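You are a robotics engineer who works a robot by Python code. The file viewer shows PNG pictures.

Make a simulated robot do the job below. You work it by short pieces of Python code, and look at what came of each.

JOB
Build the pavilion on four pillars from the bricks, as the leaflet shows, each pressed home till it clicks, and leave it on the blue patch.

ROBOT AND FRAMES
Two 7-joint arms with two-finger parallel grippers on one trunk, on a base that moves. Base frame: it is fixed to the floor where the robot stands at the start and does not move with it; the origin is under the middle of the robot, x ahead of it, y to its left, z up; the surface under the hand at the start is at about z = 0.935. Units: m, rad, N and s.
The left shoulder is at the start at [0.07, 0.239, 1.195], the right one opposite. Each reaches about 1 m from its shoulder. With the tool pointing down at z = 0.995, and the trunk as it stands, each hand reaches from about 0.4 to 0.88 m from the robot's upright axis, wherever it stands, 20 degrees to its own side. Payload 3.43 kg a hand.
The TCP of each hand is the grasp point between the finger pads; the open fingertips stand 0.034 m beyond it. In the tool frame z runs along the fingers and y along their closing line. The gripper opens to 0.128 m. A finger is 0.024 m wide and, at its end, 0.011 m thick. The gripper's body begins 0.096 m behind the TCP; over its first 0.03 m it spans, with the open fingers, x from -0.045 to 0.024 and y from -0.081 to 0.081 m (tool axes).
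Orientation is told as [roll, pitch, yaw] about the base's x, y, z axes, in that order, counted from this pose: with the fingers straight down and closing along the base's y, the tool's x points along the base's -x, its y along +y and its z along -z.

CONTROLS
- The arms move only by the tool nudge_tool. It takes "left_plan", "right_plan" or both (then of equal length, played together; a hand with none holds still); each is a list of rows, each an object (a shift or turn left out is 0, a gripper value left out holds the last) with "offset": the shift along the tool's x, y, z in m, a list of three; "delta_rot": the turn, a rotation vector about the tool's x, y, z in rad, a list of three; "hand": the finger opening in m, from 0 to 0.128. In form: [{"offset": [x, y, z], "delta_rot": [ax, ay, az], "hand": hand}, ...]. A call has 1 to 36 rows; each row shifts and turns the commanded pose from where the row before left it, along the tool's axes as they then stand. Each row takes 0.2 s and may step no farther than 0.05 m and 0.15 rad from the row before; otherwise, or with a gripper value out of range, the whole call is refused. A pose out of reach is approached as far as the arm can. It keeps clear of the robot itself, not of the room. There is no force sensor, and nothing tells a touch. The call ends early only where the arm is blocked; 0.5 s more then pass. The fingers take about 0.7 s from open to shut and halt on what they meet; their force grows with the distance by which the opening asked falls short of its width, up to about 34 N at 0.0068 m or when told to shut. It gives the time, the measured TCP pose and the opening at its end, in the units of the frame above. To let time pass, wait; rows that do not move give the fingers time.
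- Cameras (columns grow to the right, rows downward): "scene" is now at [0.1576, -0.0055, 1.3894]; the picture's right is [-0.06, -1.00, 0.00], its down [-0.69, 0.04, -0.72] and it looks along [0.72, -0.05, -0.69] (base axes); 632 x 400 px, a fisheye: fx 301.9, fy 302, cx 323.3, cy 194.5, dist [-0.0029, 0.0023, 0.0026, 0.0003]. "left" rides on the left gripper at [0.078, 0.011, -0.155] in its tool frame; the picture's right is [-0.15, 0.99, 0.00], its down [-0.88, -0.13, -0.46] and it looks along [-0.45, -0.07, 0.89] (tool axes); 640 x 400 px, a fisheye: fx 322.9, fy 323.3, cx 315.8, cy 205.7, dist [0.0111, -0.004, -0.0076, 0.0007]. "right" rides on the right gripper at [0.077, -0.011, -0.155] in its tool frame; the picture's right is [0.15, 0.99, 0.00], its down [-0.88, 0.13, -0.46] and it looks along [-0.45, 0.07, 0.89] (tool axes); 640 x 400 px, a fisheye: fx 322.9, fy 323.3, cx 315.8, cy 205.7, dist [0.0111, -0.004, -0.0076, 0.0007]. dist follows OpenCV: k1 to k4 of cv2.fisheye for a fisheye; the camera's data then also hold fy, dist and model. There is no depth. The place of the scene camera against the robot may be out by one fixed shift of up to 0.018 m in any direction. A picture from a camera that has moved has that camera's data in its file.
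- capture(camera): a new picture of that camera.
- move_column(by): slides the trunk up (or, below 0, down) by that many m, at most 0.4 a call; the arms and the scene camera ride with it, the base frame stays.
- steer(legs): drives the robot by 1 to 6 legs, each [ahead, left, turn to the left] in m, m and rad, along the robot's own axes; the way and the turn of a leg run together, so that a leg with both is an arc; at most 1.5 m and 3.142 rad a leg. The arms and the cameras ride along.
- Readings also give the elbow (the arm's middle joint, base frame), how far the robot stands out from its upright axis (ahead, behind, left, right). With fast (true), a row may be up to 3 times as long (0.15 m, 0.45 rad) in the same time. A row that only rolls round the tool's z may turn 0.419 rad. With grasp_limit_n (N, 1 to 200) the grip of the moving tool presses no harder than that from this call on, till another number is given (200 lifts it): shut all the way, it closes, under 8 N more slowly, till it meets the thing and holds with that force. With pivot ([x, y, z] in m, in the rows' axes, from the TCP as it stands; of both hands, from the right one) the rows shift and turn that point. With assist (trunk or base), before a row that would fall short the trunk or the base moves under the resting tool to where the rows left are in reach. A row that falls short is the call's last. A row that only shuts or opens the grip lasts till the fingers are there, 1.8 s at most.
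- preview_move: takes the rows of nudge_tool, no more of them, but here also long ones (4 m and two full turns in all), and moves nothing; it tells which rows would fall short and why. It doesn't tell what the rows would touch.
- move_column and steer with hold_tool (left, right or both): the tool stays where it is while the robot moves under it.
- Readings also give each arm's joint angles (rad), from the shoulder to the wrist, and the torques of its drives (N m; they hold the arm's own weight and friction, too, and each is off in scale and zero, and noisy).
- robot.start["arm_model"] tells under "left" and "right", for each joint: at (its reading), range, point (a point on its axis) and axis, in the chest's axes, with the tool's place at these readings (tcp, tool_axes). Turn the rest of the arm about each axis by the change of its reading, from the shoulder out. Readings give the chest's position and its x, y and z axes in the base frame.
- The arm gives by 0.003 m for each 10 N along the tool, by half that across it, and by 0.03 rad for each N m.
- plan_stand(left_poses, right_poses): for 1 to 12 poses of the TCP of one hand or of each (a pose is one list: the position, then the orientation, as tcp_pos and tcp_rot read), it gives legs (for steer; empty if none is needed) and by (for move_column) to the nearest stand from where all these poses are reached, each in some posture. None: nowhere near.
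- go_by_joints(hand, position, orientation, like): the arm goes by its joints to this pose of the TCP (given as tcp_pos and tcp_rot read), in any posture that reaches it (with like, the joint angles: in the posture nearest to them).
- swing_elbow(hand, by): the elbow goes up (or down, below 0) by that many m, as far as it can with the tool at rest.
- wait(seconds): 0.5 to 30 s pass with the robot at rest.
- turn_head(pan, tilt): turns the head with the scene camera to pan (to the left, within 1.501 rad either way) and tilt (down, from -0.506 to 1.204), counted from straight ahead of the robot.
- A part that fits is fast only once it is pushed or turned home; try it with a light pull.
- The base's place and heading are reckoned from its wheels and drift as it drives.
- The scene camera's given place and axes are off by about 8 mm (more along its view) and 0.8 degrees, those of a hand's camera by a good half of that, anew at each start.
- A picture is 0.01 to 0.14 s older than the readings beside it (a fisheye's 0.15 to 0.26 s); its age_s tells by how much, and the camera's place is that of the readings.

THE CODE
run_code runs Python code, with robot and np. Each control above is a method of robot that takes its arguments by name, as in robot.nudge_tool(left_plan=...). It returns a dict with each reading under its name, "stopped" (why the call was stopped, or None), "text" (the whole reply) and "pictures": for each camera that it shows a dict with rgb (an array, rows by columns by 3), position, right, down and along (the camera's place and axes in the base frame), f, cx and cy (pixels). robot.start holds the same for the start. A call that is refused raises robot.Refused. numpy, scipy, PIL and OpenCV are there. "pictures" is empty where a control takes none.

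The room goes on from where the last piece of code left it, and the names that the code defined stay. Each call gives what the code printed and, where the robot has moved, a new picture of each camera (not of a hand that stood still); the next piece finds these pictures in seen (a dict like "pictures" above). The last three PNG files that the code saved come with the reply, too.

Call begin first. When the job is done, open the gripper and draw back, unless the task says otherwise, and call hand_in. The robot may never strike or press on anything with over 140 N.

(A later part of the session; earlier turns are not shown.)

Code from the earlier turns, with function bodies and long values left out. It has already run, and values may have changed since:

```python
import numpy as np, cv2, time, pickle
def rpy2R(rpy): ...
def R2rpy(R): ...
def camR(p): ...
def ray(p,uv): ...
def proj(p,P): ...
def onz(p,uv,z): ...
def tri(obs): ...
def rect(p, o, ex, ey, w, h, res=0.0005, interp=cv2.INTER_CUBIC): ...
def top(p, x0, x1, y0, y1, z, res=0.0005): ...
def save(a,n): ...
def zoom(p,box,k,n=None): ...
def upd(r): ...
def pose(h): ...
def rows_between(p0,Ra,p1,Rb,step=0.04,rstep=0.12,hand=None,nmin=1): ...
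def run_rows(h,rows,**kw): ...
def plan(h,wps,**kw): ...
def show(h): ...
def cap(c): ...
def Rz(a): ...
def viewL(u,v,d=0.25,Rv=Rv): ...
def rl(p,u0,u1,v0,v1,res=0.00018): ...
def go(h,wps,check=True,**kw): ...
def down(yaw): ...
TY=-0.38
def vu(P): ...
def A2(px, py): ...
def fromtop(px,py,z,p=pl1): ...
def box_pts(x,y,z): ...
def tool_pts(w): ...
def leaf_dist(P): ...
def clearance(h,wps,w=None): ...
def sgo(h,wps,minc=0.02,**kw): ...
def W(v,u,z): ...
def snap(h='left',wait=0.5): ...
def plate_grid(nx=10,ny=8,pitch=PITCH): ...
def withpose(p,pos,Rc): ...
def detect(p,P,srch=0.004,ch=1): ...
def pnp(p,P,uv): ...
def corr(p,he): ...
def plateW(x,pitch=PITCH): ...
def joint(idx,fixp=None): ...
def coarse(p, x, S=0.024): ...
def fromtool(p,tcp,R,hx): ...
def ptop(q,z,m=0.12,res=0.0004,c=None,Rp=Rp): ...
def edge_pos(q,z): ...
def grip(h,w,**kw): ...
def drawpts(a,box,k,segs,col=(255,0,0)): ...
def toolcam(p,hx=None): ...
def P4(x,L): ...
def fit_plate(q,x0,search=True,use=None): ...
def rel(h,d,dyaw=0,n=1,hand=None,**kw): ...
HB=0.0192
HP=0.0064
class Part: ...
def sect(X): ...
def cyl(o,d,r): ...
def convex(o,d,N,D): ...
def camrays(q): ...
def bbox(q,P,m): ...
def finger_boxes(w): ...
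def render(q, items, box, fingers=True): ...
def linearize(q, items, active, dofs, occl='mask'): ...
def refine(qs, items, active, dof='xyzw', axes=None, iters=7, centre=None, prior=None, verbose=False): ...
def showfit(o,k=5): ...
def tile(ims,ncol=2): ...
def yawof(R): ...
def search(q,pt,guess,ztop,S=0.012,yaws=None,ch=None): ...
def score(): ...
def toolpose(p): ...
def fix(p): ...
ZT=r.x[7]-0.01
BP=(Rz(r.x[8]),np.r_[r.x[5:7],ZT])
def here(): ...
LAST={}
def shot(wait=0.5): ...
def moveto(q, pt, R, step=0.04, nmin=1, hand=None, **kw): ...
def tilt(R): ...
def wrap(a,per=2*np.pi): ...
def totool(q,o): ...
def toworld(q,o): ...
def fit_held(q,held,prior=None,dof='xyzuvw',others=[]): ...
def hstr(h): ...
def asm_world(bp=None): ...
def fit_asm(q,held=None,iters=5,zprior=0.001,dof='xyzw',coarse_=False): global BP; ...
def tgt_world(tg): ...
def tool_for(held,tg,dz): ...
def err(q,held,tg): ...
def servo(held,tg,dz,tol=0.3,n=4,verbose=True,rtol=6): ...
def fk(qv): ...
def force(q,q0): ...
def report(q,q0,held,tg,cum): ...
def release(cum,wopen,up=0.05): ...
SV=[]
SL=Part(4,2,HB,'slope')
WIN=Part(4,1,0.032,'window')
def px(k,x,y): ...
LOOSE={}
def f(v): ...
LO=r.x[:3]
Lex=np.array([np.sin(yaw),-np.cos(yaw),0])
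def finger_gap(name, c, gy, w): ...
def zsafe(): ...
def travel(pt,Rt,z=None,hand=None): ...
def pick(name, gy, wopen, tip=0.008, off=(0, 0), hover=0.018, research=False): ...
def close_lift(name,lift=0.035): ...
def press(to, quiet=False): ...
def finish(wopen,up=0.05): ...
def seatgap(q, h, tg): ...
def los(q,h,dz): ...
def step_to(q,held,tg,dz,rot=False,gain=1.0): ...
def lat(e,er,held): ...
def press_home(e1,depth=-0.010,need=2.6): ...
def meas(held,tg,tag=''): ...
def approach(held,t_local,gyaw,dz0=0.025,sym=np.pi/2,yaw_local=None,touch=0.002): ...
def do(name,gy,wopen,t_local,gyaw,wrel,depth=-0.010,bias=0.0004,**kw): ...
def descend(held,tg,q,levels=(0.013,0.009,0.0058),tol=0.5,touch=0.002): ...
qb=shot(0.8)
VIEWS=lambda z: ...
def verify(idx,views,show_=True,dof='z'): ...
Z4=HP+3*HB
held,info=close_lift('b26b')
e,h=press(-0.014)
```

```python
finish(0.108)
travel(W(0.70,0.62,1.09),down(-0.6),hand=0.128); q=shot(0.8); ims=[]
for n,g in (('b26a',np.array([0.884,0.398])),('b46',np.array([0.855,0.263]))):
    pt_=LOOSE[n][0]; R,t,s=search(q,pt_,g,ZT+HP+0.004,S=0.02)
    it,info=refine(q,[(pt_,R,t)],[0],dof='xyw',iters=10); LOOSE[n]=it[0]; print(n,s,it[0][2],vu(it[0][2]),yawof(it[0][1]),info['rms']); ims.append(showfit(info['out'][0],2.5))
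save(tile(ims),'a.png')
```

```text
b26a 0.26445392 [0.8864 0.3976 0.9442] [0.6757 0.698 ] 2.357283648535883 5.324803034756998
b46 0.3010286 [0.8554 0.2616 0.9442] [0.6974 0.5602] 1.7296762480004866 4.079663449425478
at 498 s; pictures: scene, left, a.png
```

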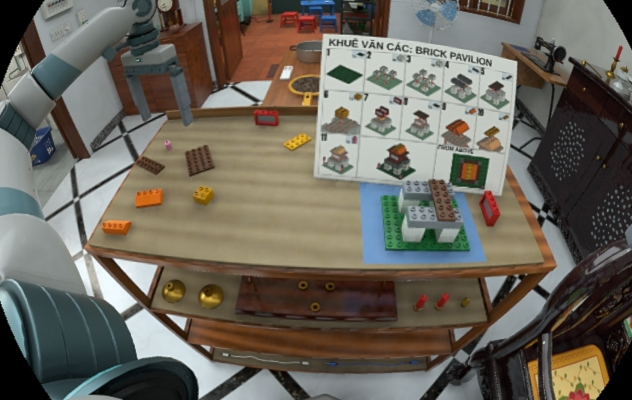

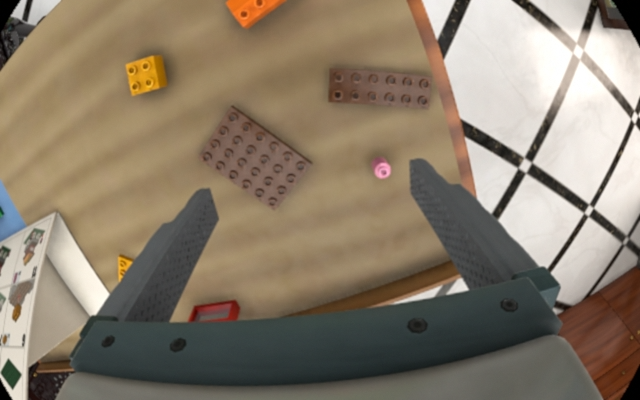

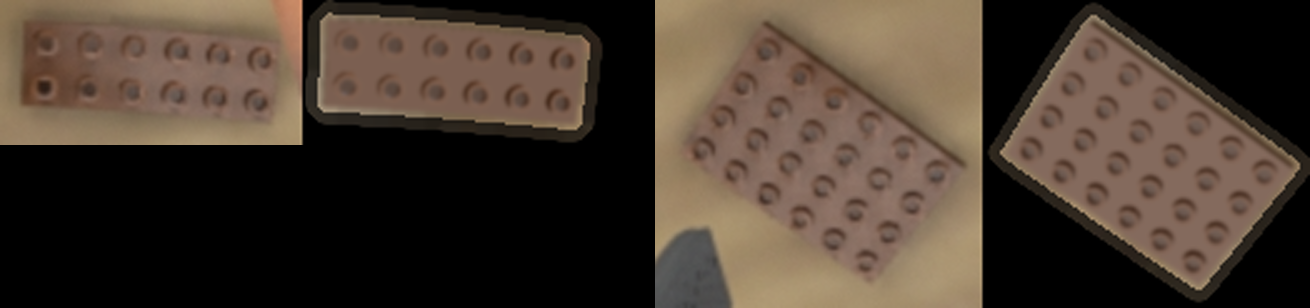

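```python
def descend(held,tg,q,levels=(0.013,0.009,0.0058),tol=0.5,touch=0.002):
    side=LAST.get('side'); t2=tg if side is None else (tg[0],tg[1]+side)
    if side is not None: levels=LAST.get('levels',(0.016,0.012,0.0085,0.0053))
    for attempt in range(4):
        for i,dz in enumerate(levels):
            step_to(q,held,t2 if attempt==0 else tg,dz,rot=i<len(levels)-1,gain=(0.9,0.6,0.5)[min(2,i+(attempt>0))]); q,e,er=meas(held,tg,'at %.1f'%(dz*1000))
        for i in range(6):
            if lat(e,er,held)<tol and e[2]<6.3: break
            step_to(q,held,tg,None if 4.6<e[2]<6.0 else 0.0053,gain=0.7,rot=abs(er[2])>5); q,e,er=meas(held,tg,'trim')
        LAST.update(tg=tg,q0=q,held=held); step_to(q,held,tg,touch,gain=0.5); LAST['cum']=touch
        q,e,er=meas(held,tg,'touch'); print('  F',force(q,LAST['q0']).round(1))
        if lat(e,er,held)<0.7: LAST['side']=None; return e
        rel('left',(0,0,0.0055-touch),step=0.003); q,e,er=meas(held,tg,'again'); levels=()
    raise RuntimeError('cannot align')
info=pick('b26a',-0.78,0.112,tip=0.0013); held,info=close_lift('b26a')
assert LAST['q']['w']>0.09 and info['rms']<9
LAST['side']=np.array([0,0.0013,0])
e1=approach(held,(0,0.016,Z4),-np.pi/2,dz0=0.028,sym=np.pi,yaw_local=np.pi/2)
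```

```text
finger gap (0.0482, 'b46')
seen [885.2 396.6 944.8] 2.359 rms 4.6 moved [-1.2 -1.   0.6]
at grasp [ 0.7  0.2 -0.8] [ 3. -2. -2.] rms 5.5
at grasp [-0.9  0.1 -0.3] [ 4. -1. -2.] rms 5.3
at grasp [-0.4 -0.2  0.1] [-5. -0. -3.] rms 5.5
w 0.0949 before: held t(mm) [-0.   -0.55 35.19] rpy [0.0032 0.0033 3.1391] | after: held t(mm) [-0.05  0.22 34.91] rpy [0.0032 0.0033 3.1395] rms 6.4 | free: held t(mm) [ 0.    0.22 34.85] rpy [0.0044 0.0003 3.139 ]
hover [array([-1.8,  0.6, 29.8]), array([-1.5, -3.7, -3.6])] rms 7.2
in hand change [0.01 0.08 0.08]
  at 16.0 e [ 0.97  0.96 15.55] mrad [-1. -3. -5.] rms 7.0
  at 12.0 e [-0.65  1.02 12.23] mrad [-1. -3.  2.] rms 7.7
  at 8.5 e [-0.47  0.9   8.62] mrad [-0. -3.  1.] rms 7.2
  at 5.3 e [0.16 1.59 5.85] mrad [ 1. -3.  0.] rms 7.6
  trim e [-0.13  0.23  4.85] mrad [ 0. -2.  1.] rms 7.4
  touch e [-0.01 -0.1   3.56] mrad [ 1. -2. -1.] rms 7.6
  F [-0.7  0.3  3. ]
at 521 s; pictures: scene, left
```

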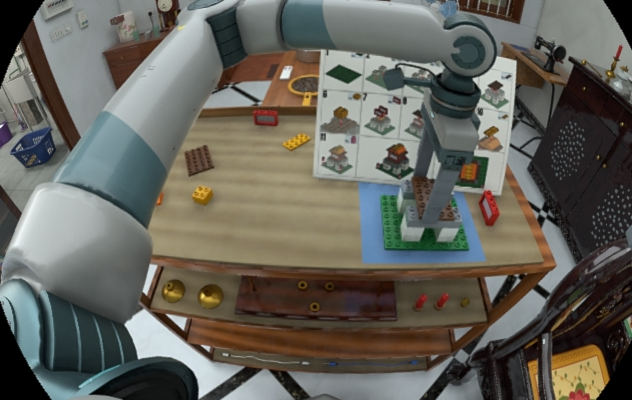

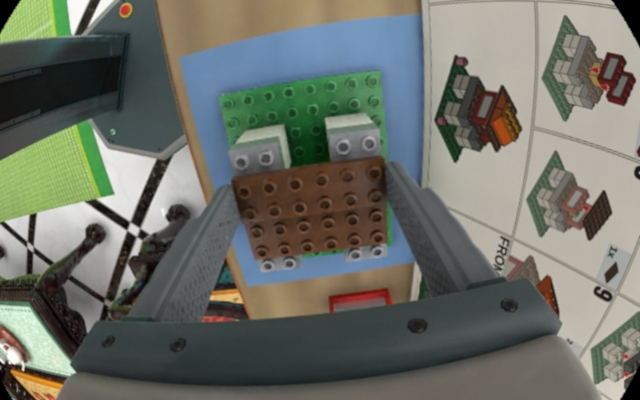

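```python
press(-0.010); e,h=press(-0.0145); g=seatgap(LAST['q'],h,LAST['tg']); print(g)
assert e[2]<0.8
finish(0.108)
verify([11,12],VIEWS(1.09),dof='zuv')
```

```text
cmd -10.0 e [ 0.02 -0.03  0.14] er [-4. -3. -1.] slip [-0.07  0.07  0.08] F [ 0.3  0.2 22.8] w 0.0949 plate [ 523.3 -148.4  943.9] -0.3769
cmd -14.5 e [ 0.03 -0.11 -0.13] er [-4. -6. -1.] slip [-0.18  0.1   0.15] F [ 1.2  1.8 31.1] w 0.0949 plate [ 523.3 -148.7  944.2] -0.3761
0.33117597480591837
11 [  0. -16.  64.] [[0.04, -1.96, 1.31], [-0.09, 1.65, -1.23]]
12 [ 0. 16. 64.] [[-0.07, -1.84, 2.74], [0.07, -11.61, -0.93]]
at 537 s; pictures: scene, left, a.png
```

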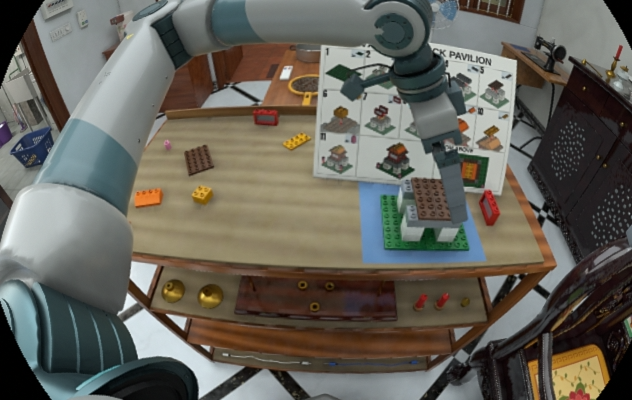

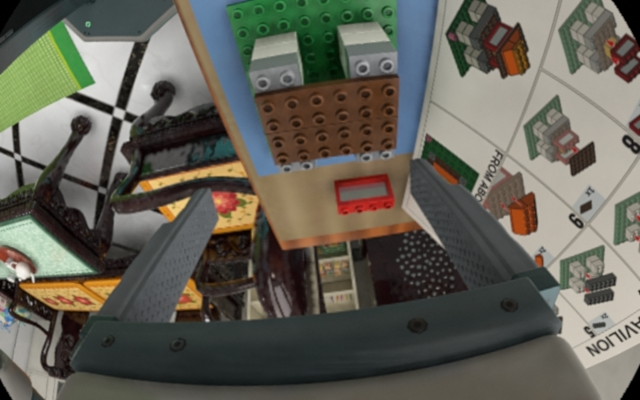

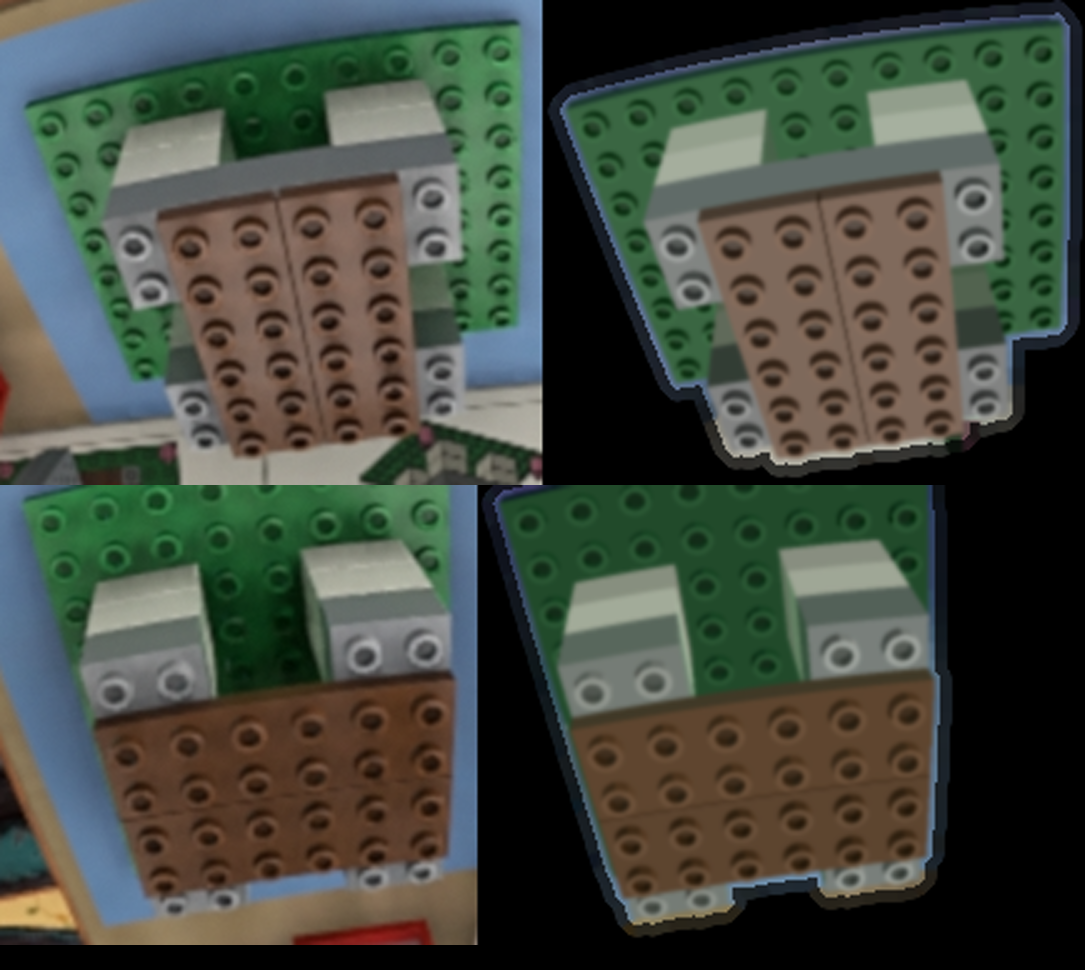

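```python
Z5=2*HP+3*HB
do('y22',-0.63,0.05,(0,0,Z5),0.0,0.044,depth=-0.011,bias=0.0002)
```

```text
== y22
finger gap (0.0545, 'b46')
seen [718.8 249.6 943.9] 0.942 rms 6.2 moved [-0.  -0.6 -0.3]
at grasp [ 0.2  0.  -1.5] [-1. -0.  2.] rms 5.7
at grasp [-0.   0.1 -0.2] [-1. -1.  5.] rms 6.5
at grasp [ 0.1 -0.   1. ] [ 2.  4. -2.] rms 6.1
w 0.0305 before: held t(mm) [ 0.09 -0.01 41.02] rpy [0.0045 0.0013 1.5688] | after: held t(mm) [ 0.1   0.18 40.96] rpy [0.0045 0.0013 1.567 ] rms 8.6 | free: held t(mm) [-0.48  0.12 41.17] rpy [-0.0201  0.0031  1.5671]
hover [array([ 0.5,  1.6, 25.5]), array([ 0.3,  1.4, -6.1])] rms 7.1
in hand change [1.28 0.27 0.23]
Traceback (most recent call last):
  File "code61", line 3, in <module>
    do('y22',-0.63,0.05,(0,0,Z5),0.0,0.044,depth=-0.011,bias=0.0002)
    ~~^^^^^^^^^^^^^^^^^^^^^^^^^^^^^^^^^^^^^^^^^^^^^^^^^^^^^^^^^^^^^^
  File "code47", line 14, in do
    e1=approach(held,t_local,gyaw)
  File "code47", line 10, in approach
    if np.abs(ch).max()>0.6: raise RuntimeError('moved in the hand')
                             ^^^^^^^^^^^^^^^^^^^^^^^^^^^^^^^^^^^^^^^
RuntimeError: moved in the hand
at 553 s; pictures: scene, left
```

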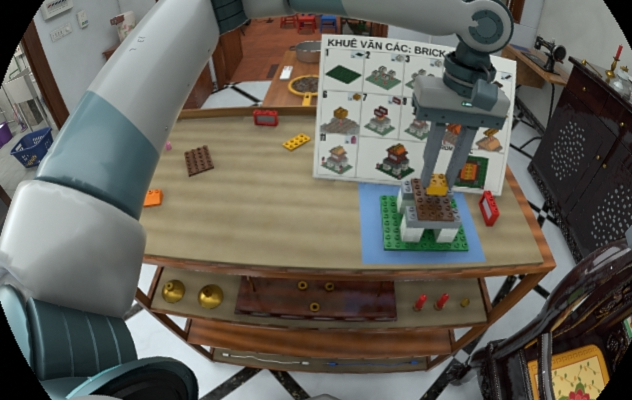

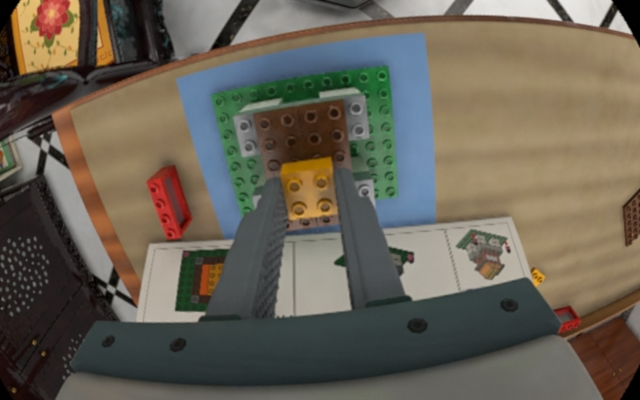

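```python
q=LAST['q']; held=LAST['held']
h,inf=fit_held(q,held,prior=dict(x=0.003,y=0.003,z=0.0001,w=0.005),dof='xyzw'); print(hstr(h),inf['rms'])
h6,inf6=fit_held(q,h,prior=dict(x=0.003,y=0.003,z=0.003,u=0.02,v=0.2,w=0.01)); print(hstr(h6),inf6['rms'])
save(tile([zoom(LAST['pickq'],(265,140,355,240),6),zoom(q,(265,140,355,240),6)]),'a.png'); save(tile([showfit(inf['out'][0],4),showfit(inf6['out'][0],4)]),'b.png')
```

```text
held t(mm) [ 1.29  0.43 41.39] rpy [0.0045 0.0013 1.566 ] 9.246497613846664
held t(mm) [ 0.14  0.26 43.69] rpy [-0.0068 -0.0009  1.5675] 8.943774530740292
at 553 s; pictures: a.png, b.png
```

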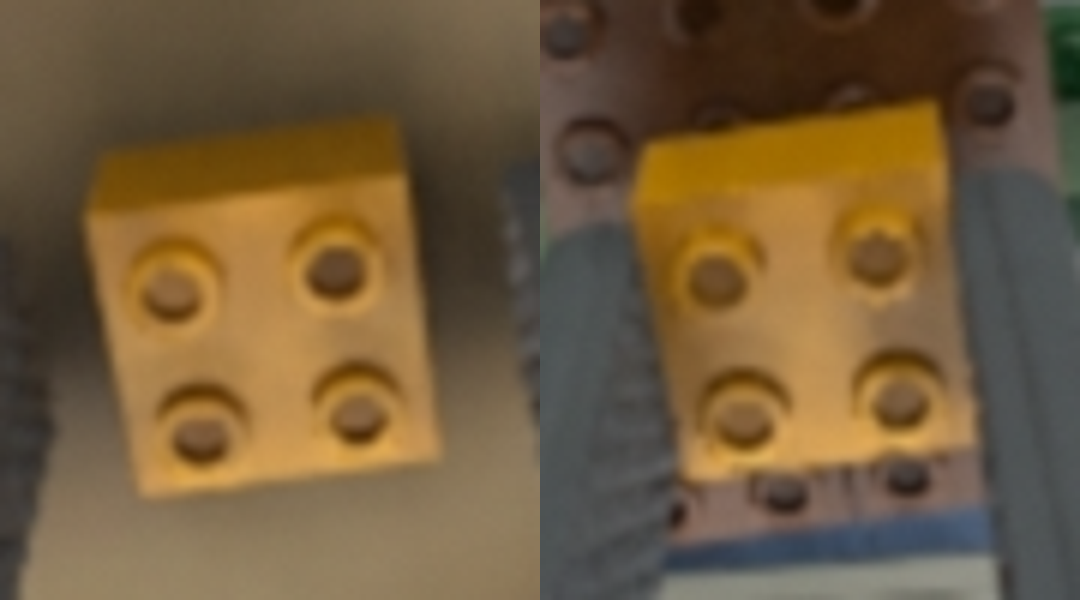

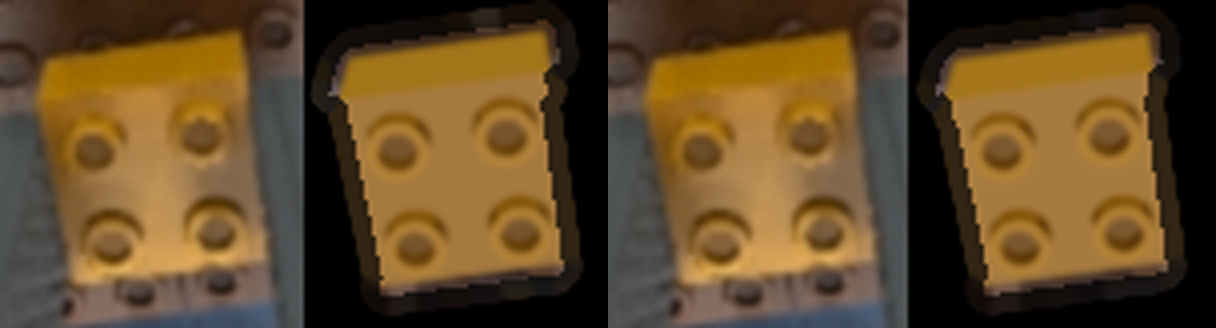

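```python
print(q['w'])
held=los(q,h,0.0012); print(hstr(held)); tg=LAST['tg']; LAST['held']=held
for dz,g in ((0.013,0.9),(0.009,0.6),(0.0068,0.5)):
    step_to(q,held,tg,dz,rot=True,gain=g); q,e,er=meas(held,tg)
h,inf=fit_held(q,held,prior=dict(x=0.003,y=0.003,z=0.0001,w=0.005),dof='xyzw'); print(hstr(h))
q0=q; LAST['q0']=q; cum=e[2]/1000
for i in range(3):
    step_to(q,held,tg,(e[2]-2)/1000,gain=0.5); cum-=0.002; q,e,er=meas(held,tg,'cmd %.1f'%(cum*1000)); print(force(q,q0).round(1))
```

```text
0.0305
held t(mm) [ 0.75  0.33 42.59] rpy [0.0045 0.0013 1.566 ]
   e [-0.5  -0.98 12.01] mrad [3. 1. 2.] rms 7.0
   e [-0.12  0.62  9.05] mrad [3. 0. 2.] rms 7.2
   e [-0.5   0.22  7.1 ] mrad [2. 1. 2.] rms 7.5
held t(mm) [ 0.73  0.32 42.66] rpy [0.0045 0.0013 1.5655]
  cmd 5.1 e [-0.56  0.16  4.93] mrad [1. 2. 1.] rms 7.8
[-0.4 -0.7  0.4]
  cmd 3.1 e [-0.54  0.17  4.64] mrad [2. 2. 1.] rms 7.5
[-1.  -0.3  2.1]
  cmd 1.1 e [-0.54  0.16  4.31] mrad [2. 2. 0.] rms 7.8
[-1.9  1.   7. ]
at 560 s; pictures: scene, left
```

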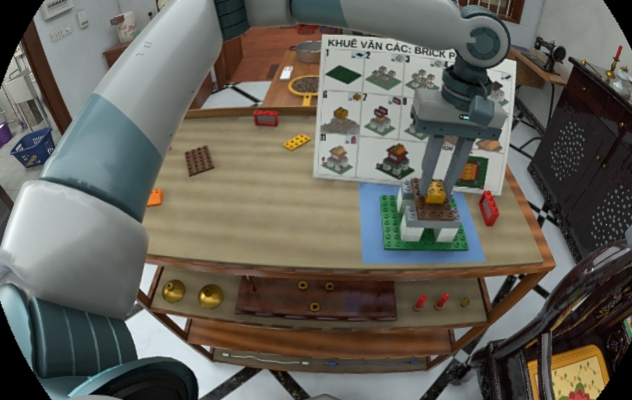

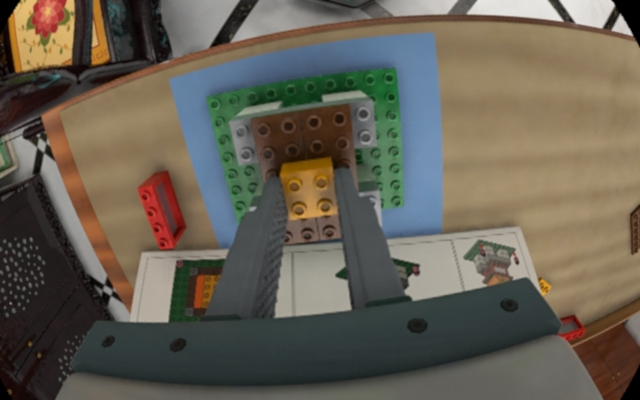

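```python
held=los(q,held,0.001); LAST['held']=held; LAST['cum']=cum-0.001
e1=err(q,held,tg)[0]; print(e1)
ok=press_home(e1,-0.011); print(ok)
if ok: finish(0.044)
```

```text
[-0.0884  0.0867  3.3063]
cmd -11.0 e [-0.09  0.04  0.27] er [1. 1. 0.] slip [-0.18  0.01  0.02] F [-1.5  3.  26.3] w 0.0305 plate [ 524.  -147.7  944.5] -0.3771
travel 3.03 gap 0.45
True
at 566 s; pictures: scene, left
```

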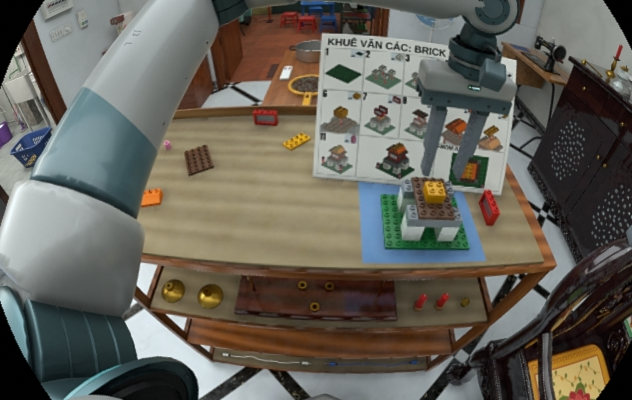

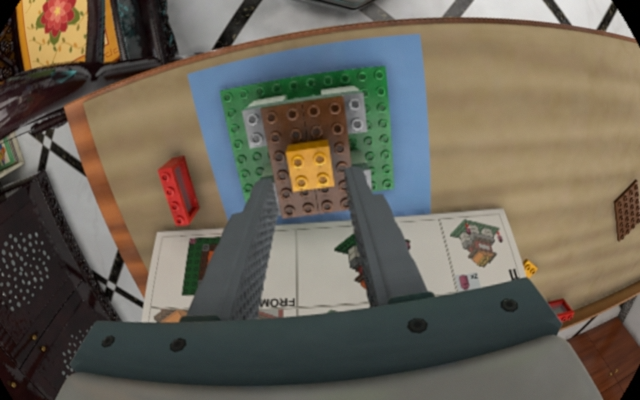

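```python
o=LOOSE['win_r']; gy=wrap(yawof(o[1]),np.pi)-np.pi/2; print(gy)
g=np.r_[o[2][:2],ZT+0.034+0.016]
P=g+tool_pts(0.076)@down(gy).T; print('leaflet clearance',leaf_dist(P).min())
# check the leaflet's foot against the picture
print('foot',vu(onz(qb,(395,197),ZT+0.002)[0]),vu(LO+Lex*0.425),vu(o[2]))
_sgo=sgo
def sgo(h,wps,minc=None,**kw): return _sgo(h,wps,minc=LAST.get('minc',0.02) if minc is None else minc,**kw)
info=pick('win_r',gy,0.076,tip=0.016,hover=0.012)
save(showfit(info['out'][0],3),'a.png')
```

```text
-1.9589737559214928
leaflet clearance 0.014791877286420688
foot [ 0.6273 -0.1472] [ 0.6252 -0.1486] [ 0.569  -0.0875]
finger gap (0.408, 'y24')
seen [ 495.8 -293.1  942.5] 2.755 rms 4.5 moved [-0.2 -0.8 -1.8]
at grasp [ 0.3 -0.4 -1.6] [-2.  2. -2.] rms 4.5
at grasp [0.2 0.1 0.5] [ 6. -1.  0.] rms 4.6
at grasp [ 0.3 -0.6 -0.7] [ 5. -1. -2.] rms 4.8
at 575 s; pictures: scene, left, a.png
```

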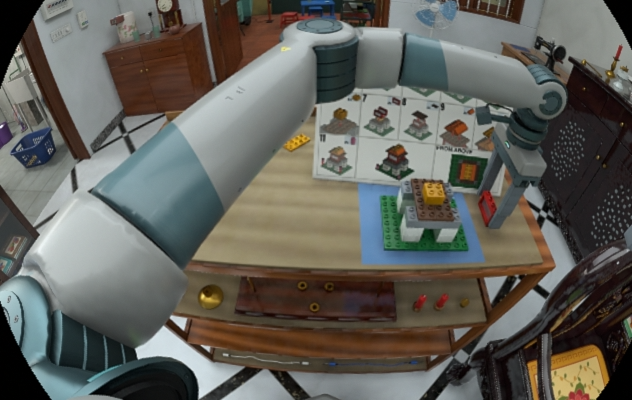

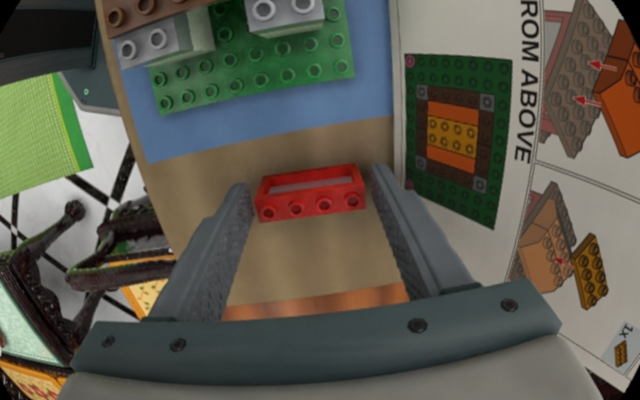

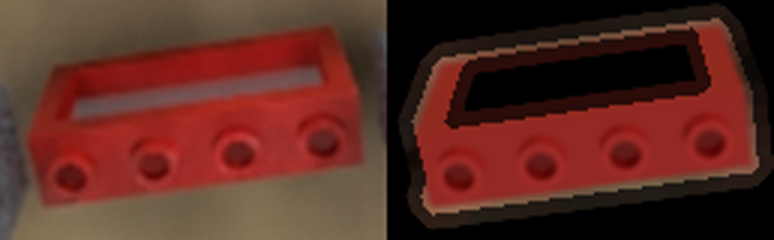

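```python
q=LAST['q']; bp=BP; info=fit_asm(q,iters=8,zprior=0.003); print('plate z',BP[1],'window',LOOSE['win_r'][2],q['pt']); BP=bp
LAST['minc']=0.012
held,info=close_lift('win_r')
assert LAST['q']['w']>0.06
LAST['side']=np.array([0.0013,0,0]); LAST['levels']=(0.028,0.022,0.012,0.0058)
e1=approach(held,(0.024,0,Z5),0.0,dz0=0.04,sym=np.pi,yaw_local=np.pi/2); LAST['minc']=0.02
```

```text
plate z [ 0.5255 -0.1486  0.9461] window [ 0.4964 -0.2933  0.9432] [ 0.4961 -0.2927  0.9939]
w 0.0629 before: held t(mm) [-0.19  0.48 50.68] rpy [-0.0053 -0.0013 -1.573 ] | after: held t(mm) [-0.58  0.15 51.2 ] rpy [-0.0053 -0.0013 -1.5695] rms 5.9 | free: held t(mm) [-1.17 -0.19 52.51] rpy [-0.007  -0.0063 -1.5717]
hover [array([-0.6,  3.9, 39.7]), array([-1. , -1.5, -0. ])] rms 7.2
in hand change [-0.16 -0.07 -0.11]
  at 28.0 e [ 1.45 -0.82 28.75] mrad [-4.  1.  0.] rms 8.3
  at 22.0 e [ 1.37 -0.91 21.08] mrad [-3.  0. -0.] rms 7.2
  at 12.0 e [ 1.24  0.35 12.33] mrad [-4.  0. -1.] rms 7.1
  at 5.8 e [1.62 0.06 5.06] mrad [-4.  0. -1.] rms 6.8
  trim e [0.23 0.3  5.19] mrad [-5.  0.  0.] rms 6.7
  touch e [ 0.56 -0.01  2.27] mrad [-5. -0. -1.] rms 7.2
  F [-0.4 -0.2  0.8]
at 591 s; pictures: scene, left
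```

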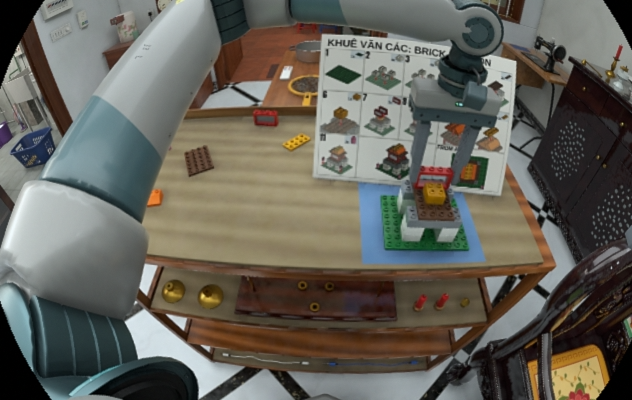

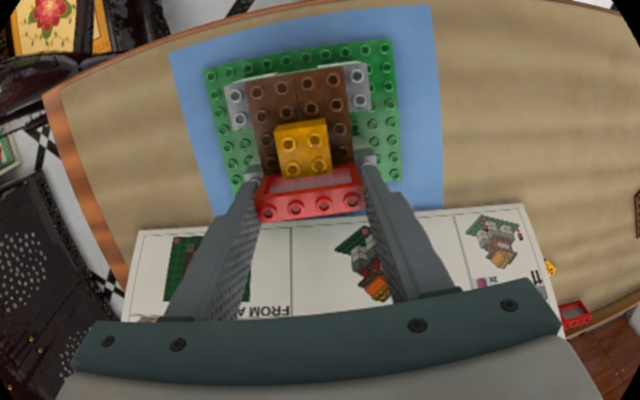

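```python
press(0.0); press(-0.005); e,h=press(-0.011); print(seatgap(LAST['q'],h,LAST['tg']))
```

```text
cmd 0.0 e [ 0.58 -0.05  1.77] er [-3. -2. -1.] slip [ 0.97  0.05 -1.27] F [0.  0.4 3.8] w 0.0629 plate [ 523.8 -148.8  944.6] -0.3767
cmd -5.0 e [ 0.59 -0.05 -0.79] er [-6. -2. -1.] slip [ 0.83  0.04 -1.24] F [-0.5 -0.6  9.8] w 0.0629 plate [ 524.  -148.6  944.6] -0.3771
cmd -11.0 e [ 0.6  -0.07 -1.59] er [-3. -1. -1.] slip [ 0.78  0.07 -1.44] F [-1.3  2.2 20.3] w 0.0629 plate [ 523.7 -149.1  943.9] -0.3774
-0.5343116228849574
at 595 s; pictures: scene, left
```

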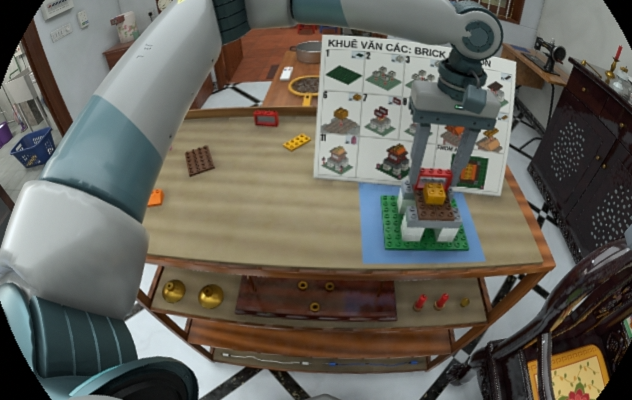

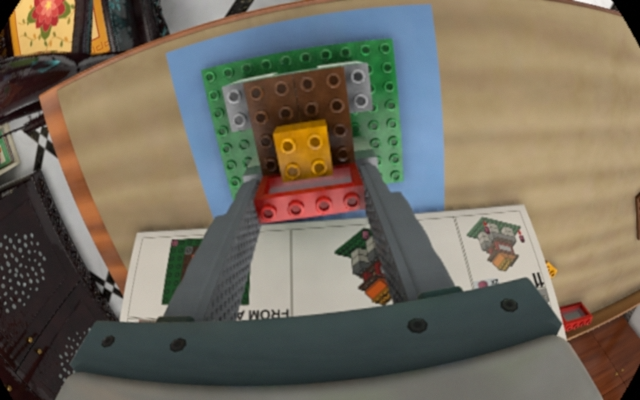

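```python
e,h=press(-0.014); finish(0.076)
o=LOOSE['win_far']; q=SV[3]; it,info=refine(q,[o],[0],dof='xyw',iters=10); R,t,s=search(q,WIN,o[2],ZT+WIN.H+0.004,S=0.008); it,info=refine(q,[(WIN,R,t)],[0],dof='xyw',iters=10); LOOSE['win_far']=it[0]; print(it[0][2],info['rms'])
info=pick('win_far',-0.498,0.080,tip=0.016,hover=0.012,research=True)
print(LOOSE['win_far'][2])
held,info=close_lift('win_far')
assert LAST['q']['w']>0.06
held=los(LAST['q'],held,-0.001)
LAST['side']=np.array([-0.0013,0,0]); LAST['levels']=(0.028,0.022,0.012,0.0058)
e1=approach(held,(-0.024,0,Z5),0.0,dz0=0.045,sym=np.pi,yaw_local=np.pi/2)
```

```text
cmd -14.0 e [ 0.62 -0.09 -1.71] er [-4. -0. -1.] slip [ 0.8   0.08 -1.53] F [-1.9  2.9 26.6] w 0.0629 plate [ 523.6 -149.2  943.9] -0.3765
[0.9558 0.0728 0.9442] 4.341590067984176
finger gap (0.062, 'y24')
seen [955.9  73.7 942.5] 1.074 rms 4.8 moved [ 0.1  0.8 -1.7]
at grasp [-0.6  0.6 -1. ] [-4. -6.  1.] rms 6.0
at grasp [0.  0.2 0.6] [ 6. -1. -0.] rms 5.4
at grasp [-0.4 -0.3  1. ] [-1.  0.  2.] rms 5.2
[0.955  0.0732 0.9439]
w 0.0626 before: held t(mm) [ 0.26 -0.48 49.01] rpy [-0.      0.0006  1.5731] | after: held t(mm) [-0.03  0.19 49.07] rpy [-0.      0.0006  1.5669] rms 7.2 | free: held t(mm) [-0.04  0.34 49.09] rpy [ 0.0001 -0.0032  1.5687]
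hover [array([-0.5, -3.7, 44.6]), array([ 1.3,  2.4, -1.4])] rms 7.6
in hand change [-0.14  0.    0.09]
  at 28.0 e [-1.45 -0.23 28.77] mrad [ 1.  2. -1.] rms 7.0
  at 22.0 e [-0.86  1.07 22.56] mrad [ 1.  4. -1.] rms 7.1
  at 12.0 e [-0.81  1.15 11.96] mrad [ 1.  3. -1.] rms 7.9
  at 5.8 e [-1.28  0.13  5.44] mrad [ 1.  2. -1.] rms 7.8
  trim e [-0.62 -0.31  5.52] mrad [ 2.  3. -0.] rms 7.6
  trim e [ 0.08 -0.04  4.75] mrad [ 1.  4. -0.] rms 8.0
  touch e [-0.33  0.2   3.39] mrad [ 0.  1. -1.] rms 8.5
  F [1.  0.6 2.9]
at 628 s; pictures: scene, left
```

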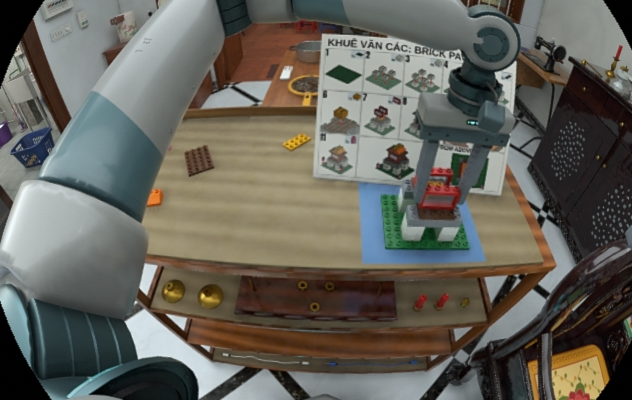

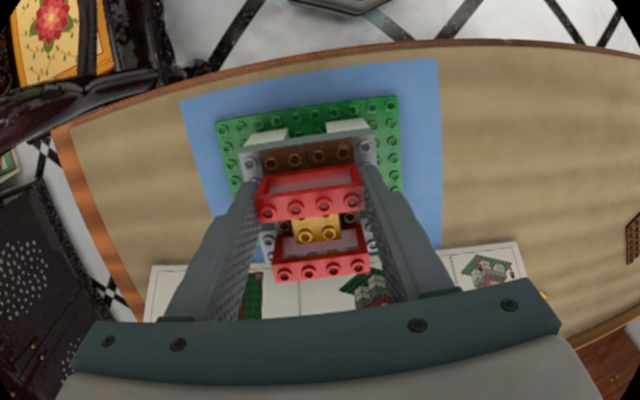

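```python
press(-0.006); e,h=press(-0.012); print(seatgap(LAST['q'],h,LAST['tg']))
assert e1[2]-e[2]>2.7
finish(0.076)
verify([13,14,15],[(0.515,0.058,1.125,[0,-0.4,TY]),(0.52,0.058,1.125,[0,-0.45,TY-1.57])],dof='z')
```

```text
cmd -6.0 e [-0.3   0.23  0.11] er [-1.  0. -1.] slip [-0.4  -0.06  0.73] F [ 1.4  0.4 13.5] w 0.0626 plate [ 525.  -150.4  944.7] -0.3715
cmd -12.0 e [-0.38  0.22  0.22] er [-1. -2. -0.] slip [-0.42 -0.06  0.77] F [ 0.4  0.8 24.3] w 0.0626 plate [ 525.2 -150.4  944.6] -0.3726
-0.5230223349364076
13 [ 0.   0.  70.4] [[-0.03], [-0.17]]
14 [24.   0.  70.4] [[0.23], [0.14]]
15 [-24.    0.   70.4] [[0.05], [-0.09]]
at 641 s; pictures: scene, left, a.png
```

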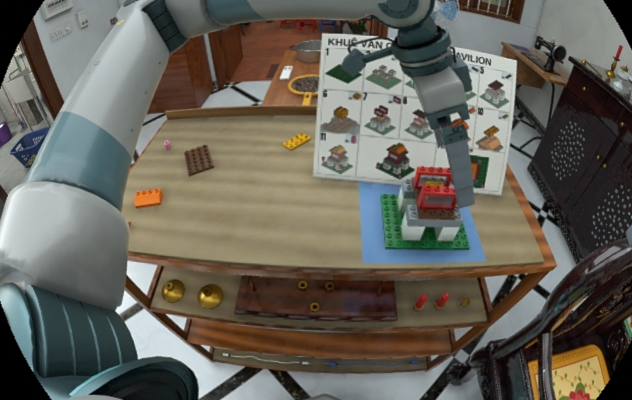

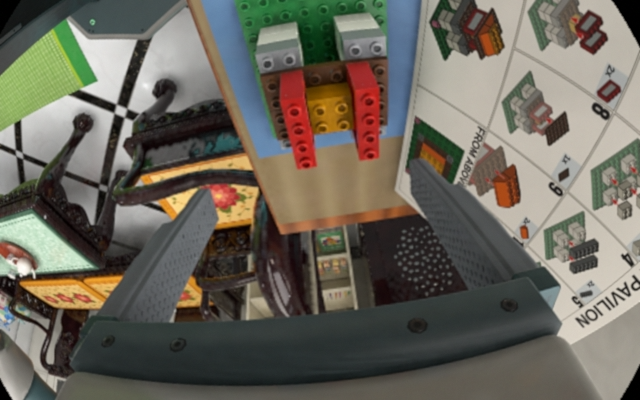

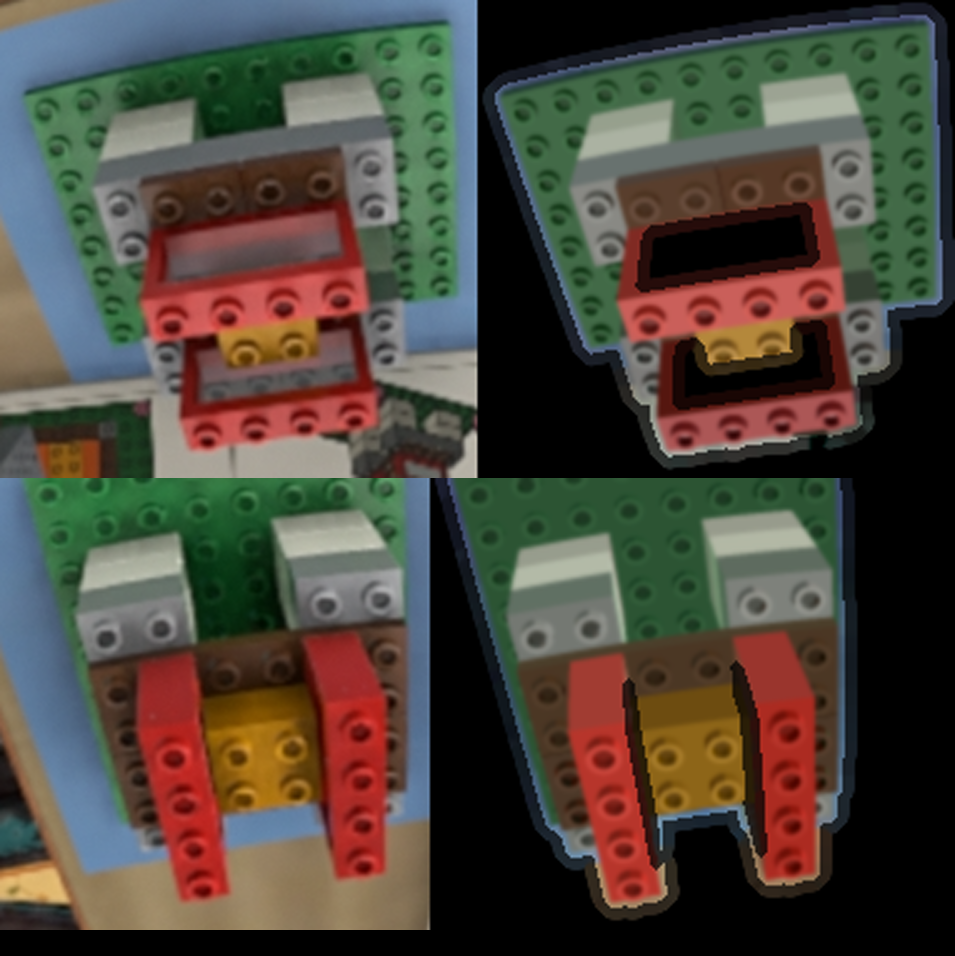

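```python
Z6=Z5+0.0384
info=pick('b46',-1.41,0.112,tip=0.0012); held,info=close_lift('b46')
assert LAST['q']['w']>0.09 and info['rms']<9
e1=approach(held,(0,0,Z6),0.0,dz0=0.028,sym=np.pi,yaw_local=0)
```

```text
finger gap (0.0583, 'pink1')
seen [855.3 260.4 944. ] 1.727 rms 5.5 moved [-0.1 -1.1 -0.2]
at grasp [ 0.8 -0.4 -1.1] [-0.  1. -2.] rms 5.6
at grasp [ 0.2 -0.8  0.3] [-1.  1. -2.] rms 5.7
at grasp [ 0.2 -0.  -0.5] [0. 0. 6.] rms 5.9
w 0.0949 before: held t(mm) [-0.05  0.19 35.68] rpy [ 0.0002 -0.0005 -3.1356] | after: held t(mm) [ 0.09  0.3  35.22] rpy [ 0.0002 -0.0005 -3.1377] rms 6.7 | free: held t(mm) [-0.04  0.32 35.39] rpy [-0.0048  0.0088 -3.1363]
hover [array([ 1.8, -2.5, 29. ]), array([-2.2, -0.8,  0.6])] rms 7.1
in hand change [-0.26 -0.03  0.13]
  at 13.0 e [-0.04  1.06 12.85] mrad [-4. -1.  0.] rms 6.7
  at 9.0 e [ 0.   -0.01  8.49] mrad [-4. -1.  1.] rms 6.4
  at 5.8 e [0.22 0.   5.79] mrad [-3. -1.  1.] rms 6.4
  touch e [-0.49  0.32  4.15] mrad [-2.  0. -2.] rms 6.9
  F [-0.   0.9  2.7]
at 665 s; pictures: scene, left
```

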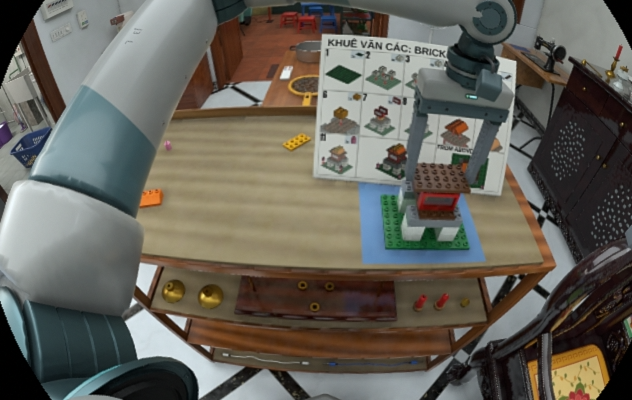

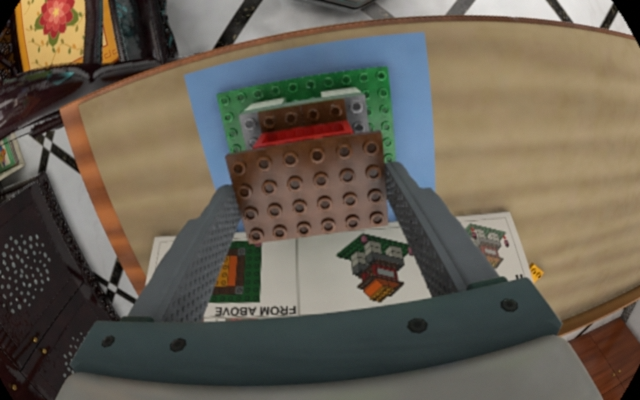

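```python
press(-0.003); e,h=press(-0.009); print(hstr(h))
```

```text
cmd -3.0 e [-0.49  0.34  3.65] er [-4. -0. -2.] slip [-0.46 -0.05  0.42] F [-0.2  1.1 14.8] w 0.0949 plate [ 524.9 -151.2  944. ] -0.371
cmd -9.0 e [-0.5   0.2   0.49] er [-2. -4. -2.] slip [-0.44 -0.04  0.37] F [-0.5  3.1 21.3] w 0.0949 plate [ 524.8 -151.2  944. ] -0.3696
held t(mm) [-0.35  0.26 35.58] rpy [ 0.0002  0.0029 -3.139 ]
at 668 s; pictures: scene, left
```

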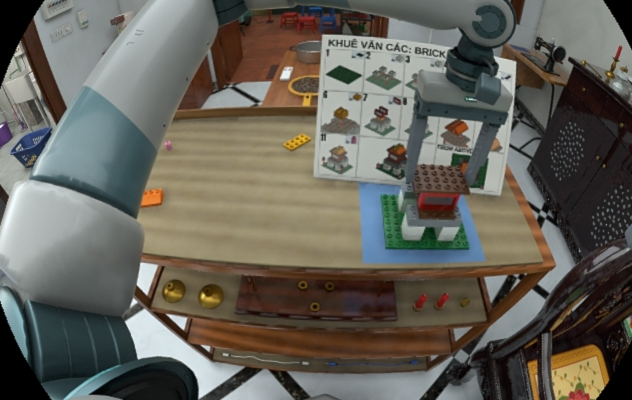

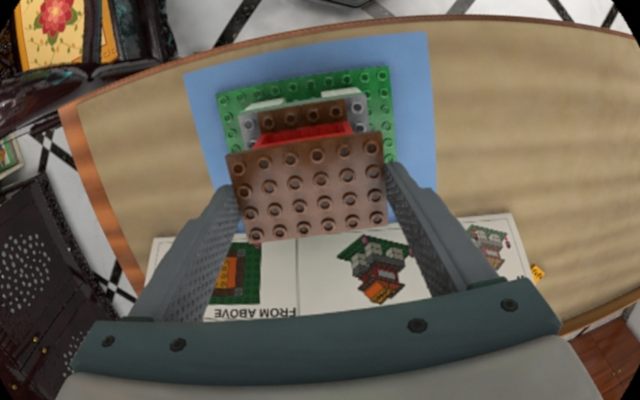

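```python
e,h=press(-0.0145); finish(0.11)
verify([16],[(0.515,0.058,1.13,[0,-0.4,TY]),(0.52,0.058,1.13,[0,-0.45,TY-1.57])],dof='zuv',show_=False)
Z7=Z6+HP
info=pick('or2',-0.317,0.082,tip=0.003); save(showfit(info['out'][0],3),'a.png')
held,info=close_lift('or2')
assert LAST['q']['w']>0.06 and info['rms']<9
```

```text
cmd -14.5 e [-0.55  0.18 -0.18] er [-5. -7.  1.] slip [-0.46 -0.05 -0.38] F [-0.9  2.  32.1] w 0.0948 plate [ 525.2 -150.8  944.2] -0.3738
16 [  0.    0.  108.8] [[-0.04, -1.71, -4.33], [-0.02, -3.18, -0.35]]
finger gap (0.0479, 'or1')
seen [692.8 454.8 944.7] 1.252 rms 4.9 moved [-0.  -0.9  0.4]
at grasp [ 0.1 -0.8 -0.7] [ 1. -0. -6.] rms 5.4
at grasp [ 0.1 -0.  -0.7] [ 2. -3.  4.] rms 5.3
at grasp [0.1 0.7 1.3] [ 2. -2.  3.] rms 5.6
w 0.0627 before: held t(mm) [ 0.12  0.74 35.72] rpy [-0.0012 -0.0028  1.5742] | after: held t(mm) [-0.01  0.26 36.03] rpy [-0.0012 -0.0028  1.5732] rms 6.3 | free: held t(mm) [-0.52  0.37 35.57] rpy [-0.0323 -0.0074  1.575 ]
at 694 s; pictures: scene, left, a.png
```

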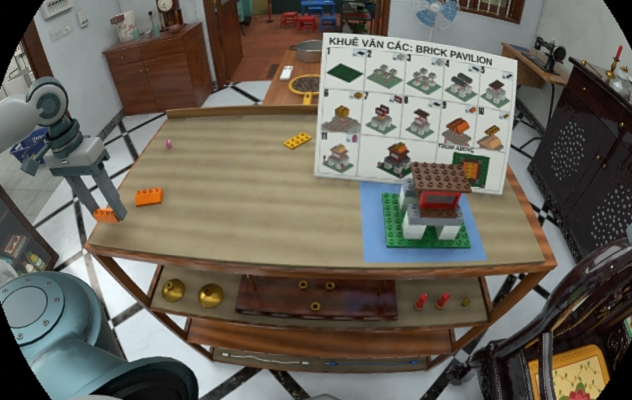

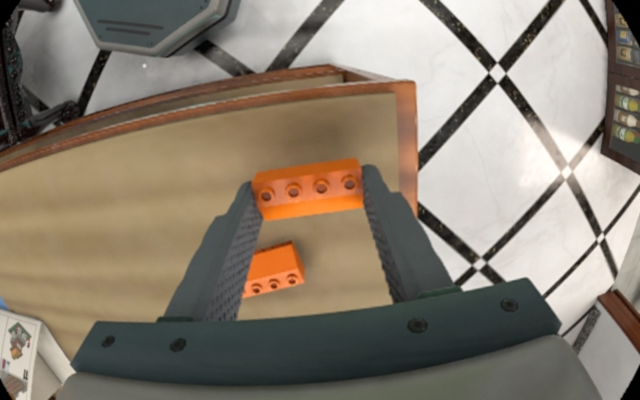

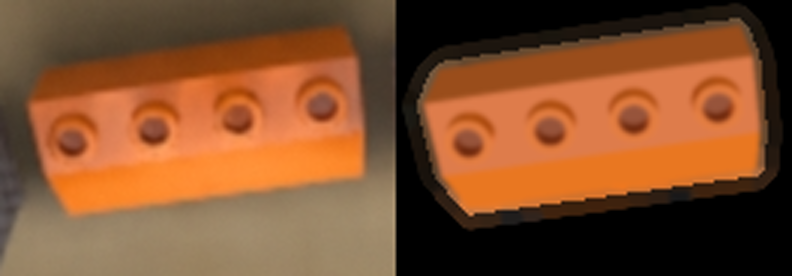

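```python
pq=LAST['pickq']; h0=LAST['held0']
for lip in (0.001,0.002,0.0032,0.0045,0.0064):
    SL.lip=lip; h,inf=fit_held(pq,h0,prior=dict(x=0.003,y=0.003,z=0.003,u=0.02,v=0.05,w=0.01)); print(lip,hstr(h),round(inf['rms'],2))
SL.lip=0.0032
e1=approach(held,(0,-0.016,Z7),-np.pi/2,dz0=0.028,sym=2*np.pi,yaw_local=0)
```

```text
0.001 held t(mm) [-0.38  0.94 35.4 ] rpy [-0.0278 -0.0132  1.5783] 5.57
0.002 held t(mm) [-0.74  0.92 35.24] rpy [-0.0448 -0.0127  1.5779] 5.68
0.0032 held t(mm) [-0.88  0.88 35.26] rpy [-0.0506 -0.0111  1.5769] 5.56
0.0045 held t(mm) [-0.56  0.86 35.45] rpy [-0.0342 -0.0099  1.5765] 5.43
0.0064 held t(mm) [-0.05  0.82 35.84] rpy [-0.0069 -0.0082  1.5762] 5.36
PREVIEW: left hand would fall short: row 19, 20, 21 (row 19: joint 1, 2 at its end (1 is at the shoulder); short by 0.038 m and 0.087 rad; another posture of the arm reaches the last pose; with assist the robot looks for a place from which the rows are in reach)
Traceback (most recent call last):
  File "code73", line 6, in <module>
    e1=approach(held,(0,-0.016,Z7),-np.pi/2,dz0=0.028,sym=2*np.pi,yaw_local=0)
  File "code47", line 6, in approach
    pt,Rt=tool_for(held,tg,dz0); travel(pt,Rt)
                                 ~~~~~~^^^^^^^
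  File "code36", line 36, in travel
    if r is None or r['stopped']: raise RuntimeError('travel failed')
                                  ^^^^^^^^^^^^^^^^^^^^^^^^^^^^^^^^^^^
RuntimeError: travel failed
at 694 s; pictures: scene
```

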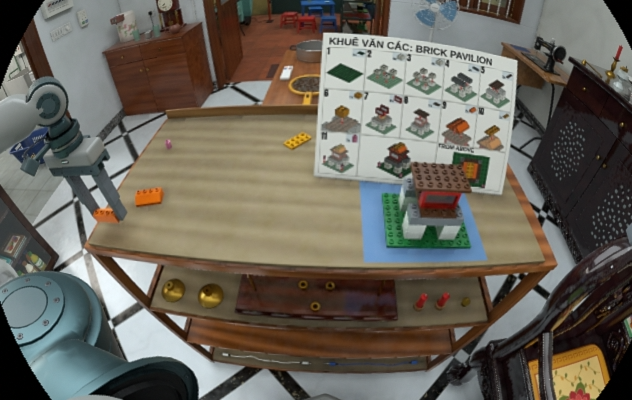

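```python
show('left'); SL.lip=0.0048
p,R=pose('left')
for wps in ([(W(0.52,0.66,1.07),R),(W(0.64,0.55,1.08),down(-0.5)),(W(0.60,0.36,1.10),down(-0.9)),(W(0.54,0.25,1.15),down(-1.4))],):
    print(robot.preview_move(left_plan=plan('left',wps))['text'],clearance('left',wps))
```

```text
left t 693.3 [0.6917, 0.4535, 1.0151] [0.002, 0.005, -0.321] w 0.0627 q [1.157, 2.053, -1.157, 2.238, 1.745, -1.491, 0.654] elb [0.4741, 0.7136, 1.2709] chest [0.102, 0.198, 1.1919]
every row is in reach (np.float64(0.1199110783266968), np.float64(0.9809537943897885))
at 694 s; pictures: scene
```

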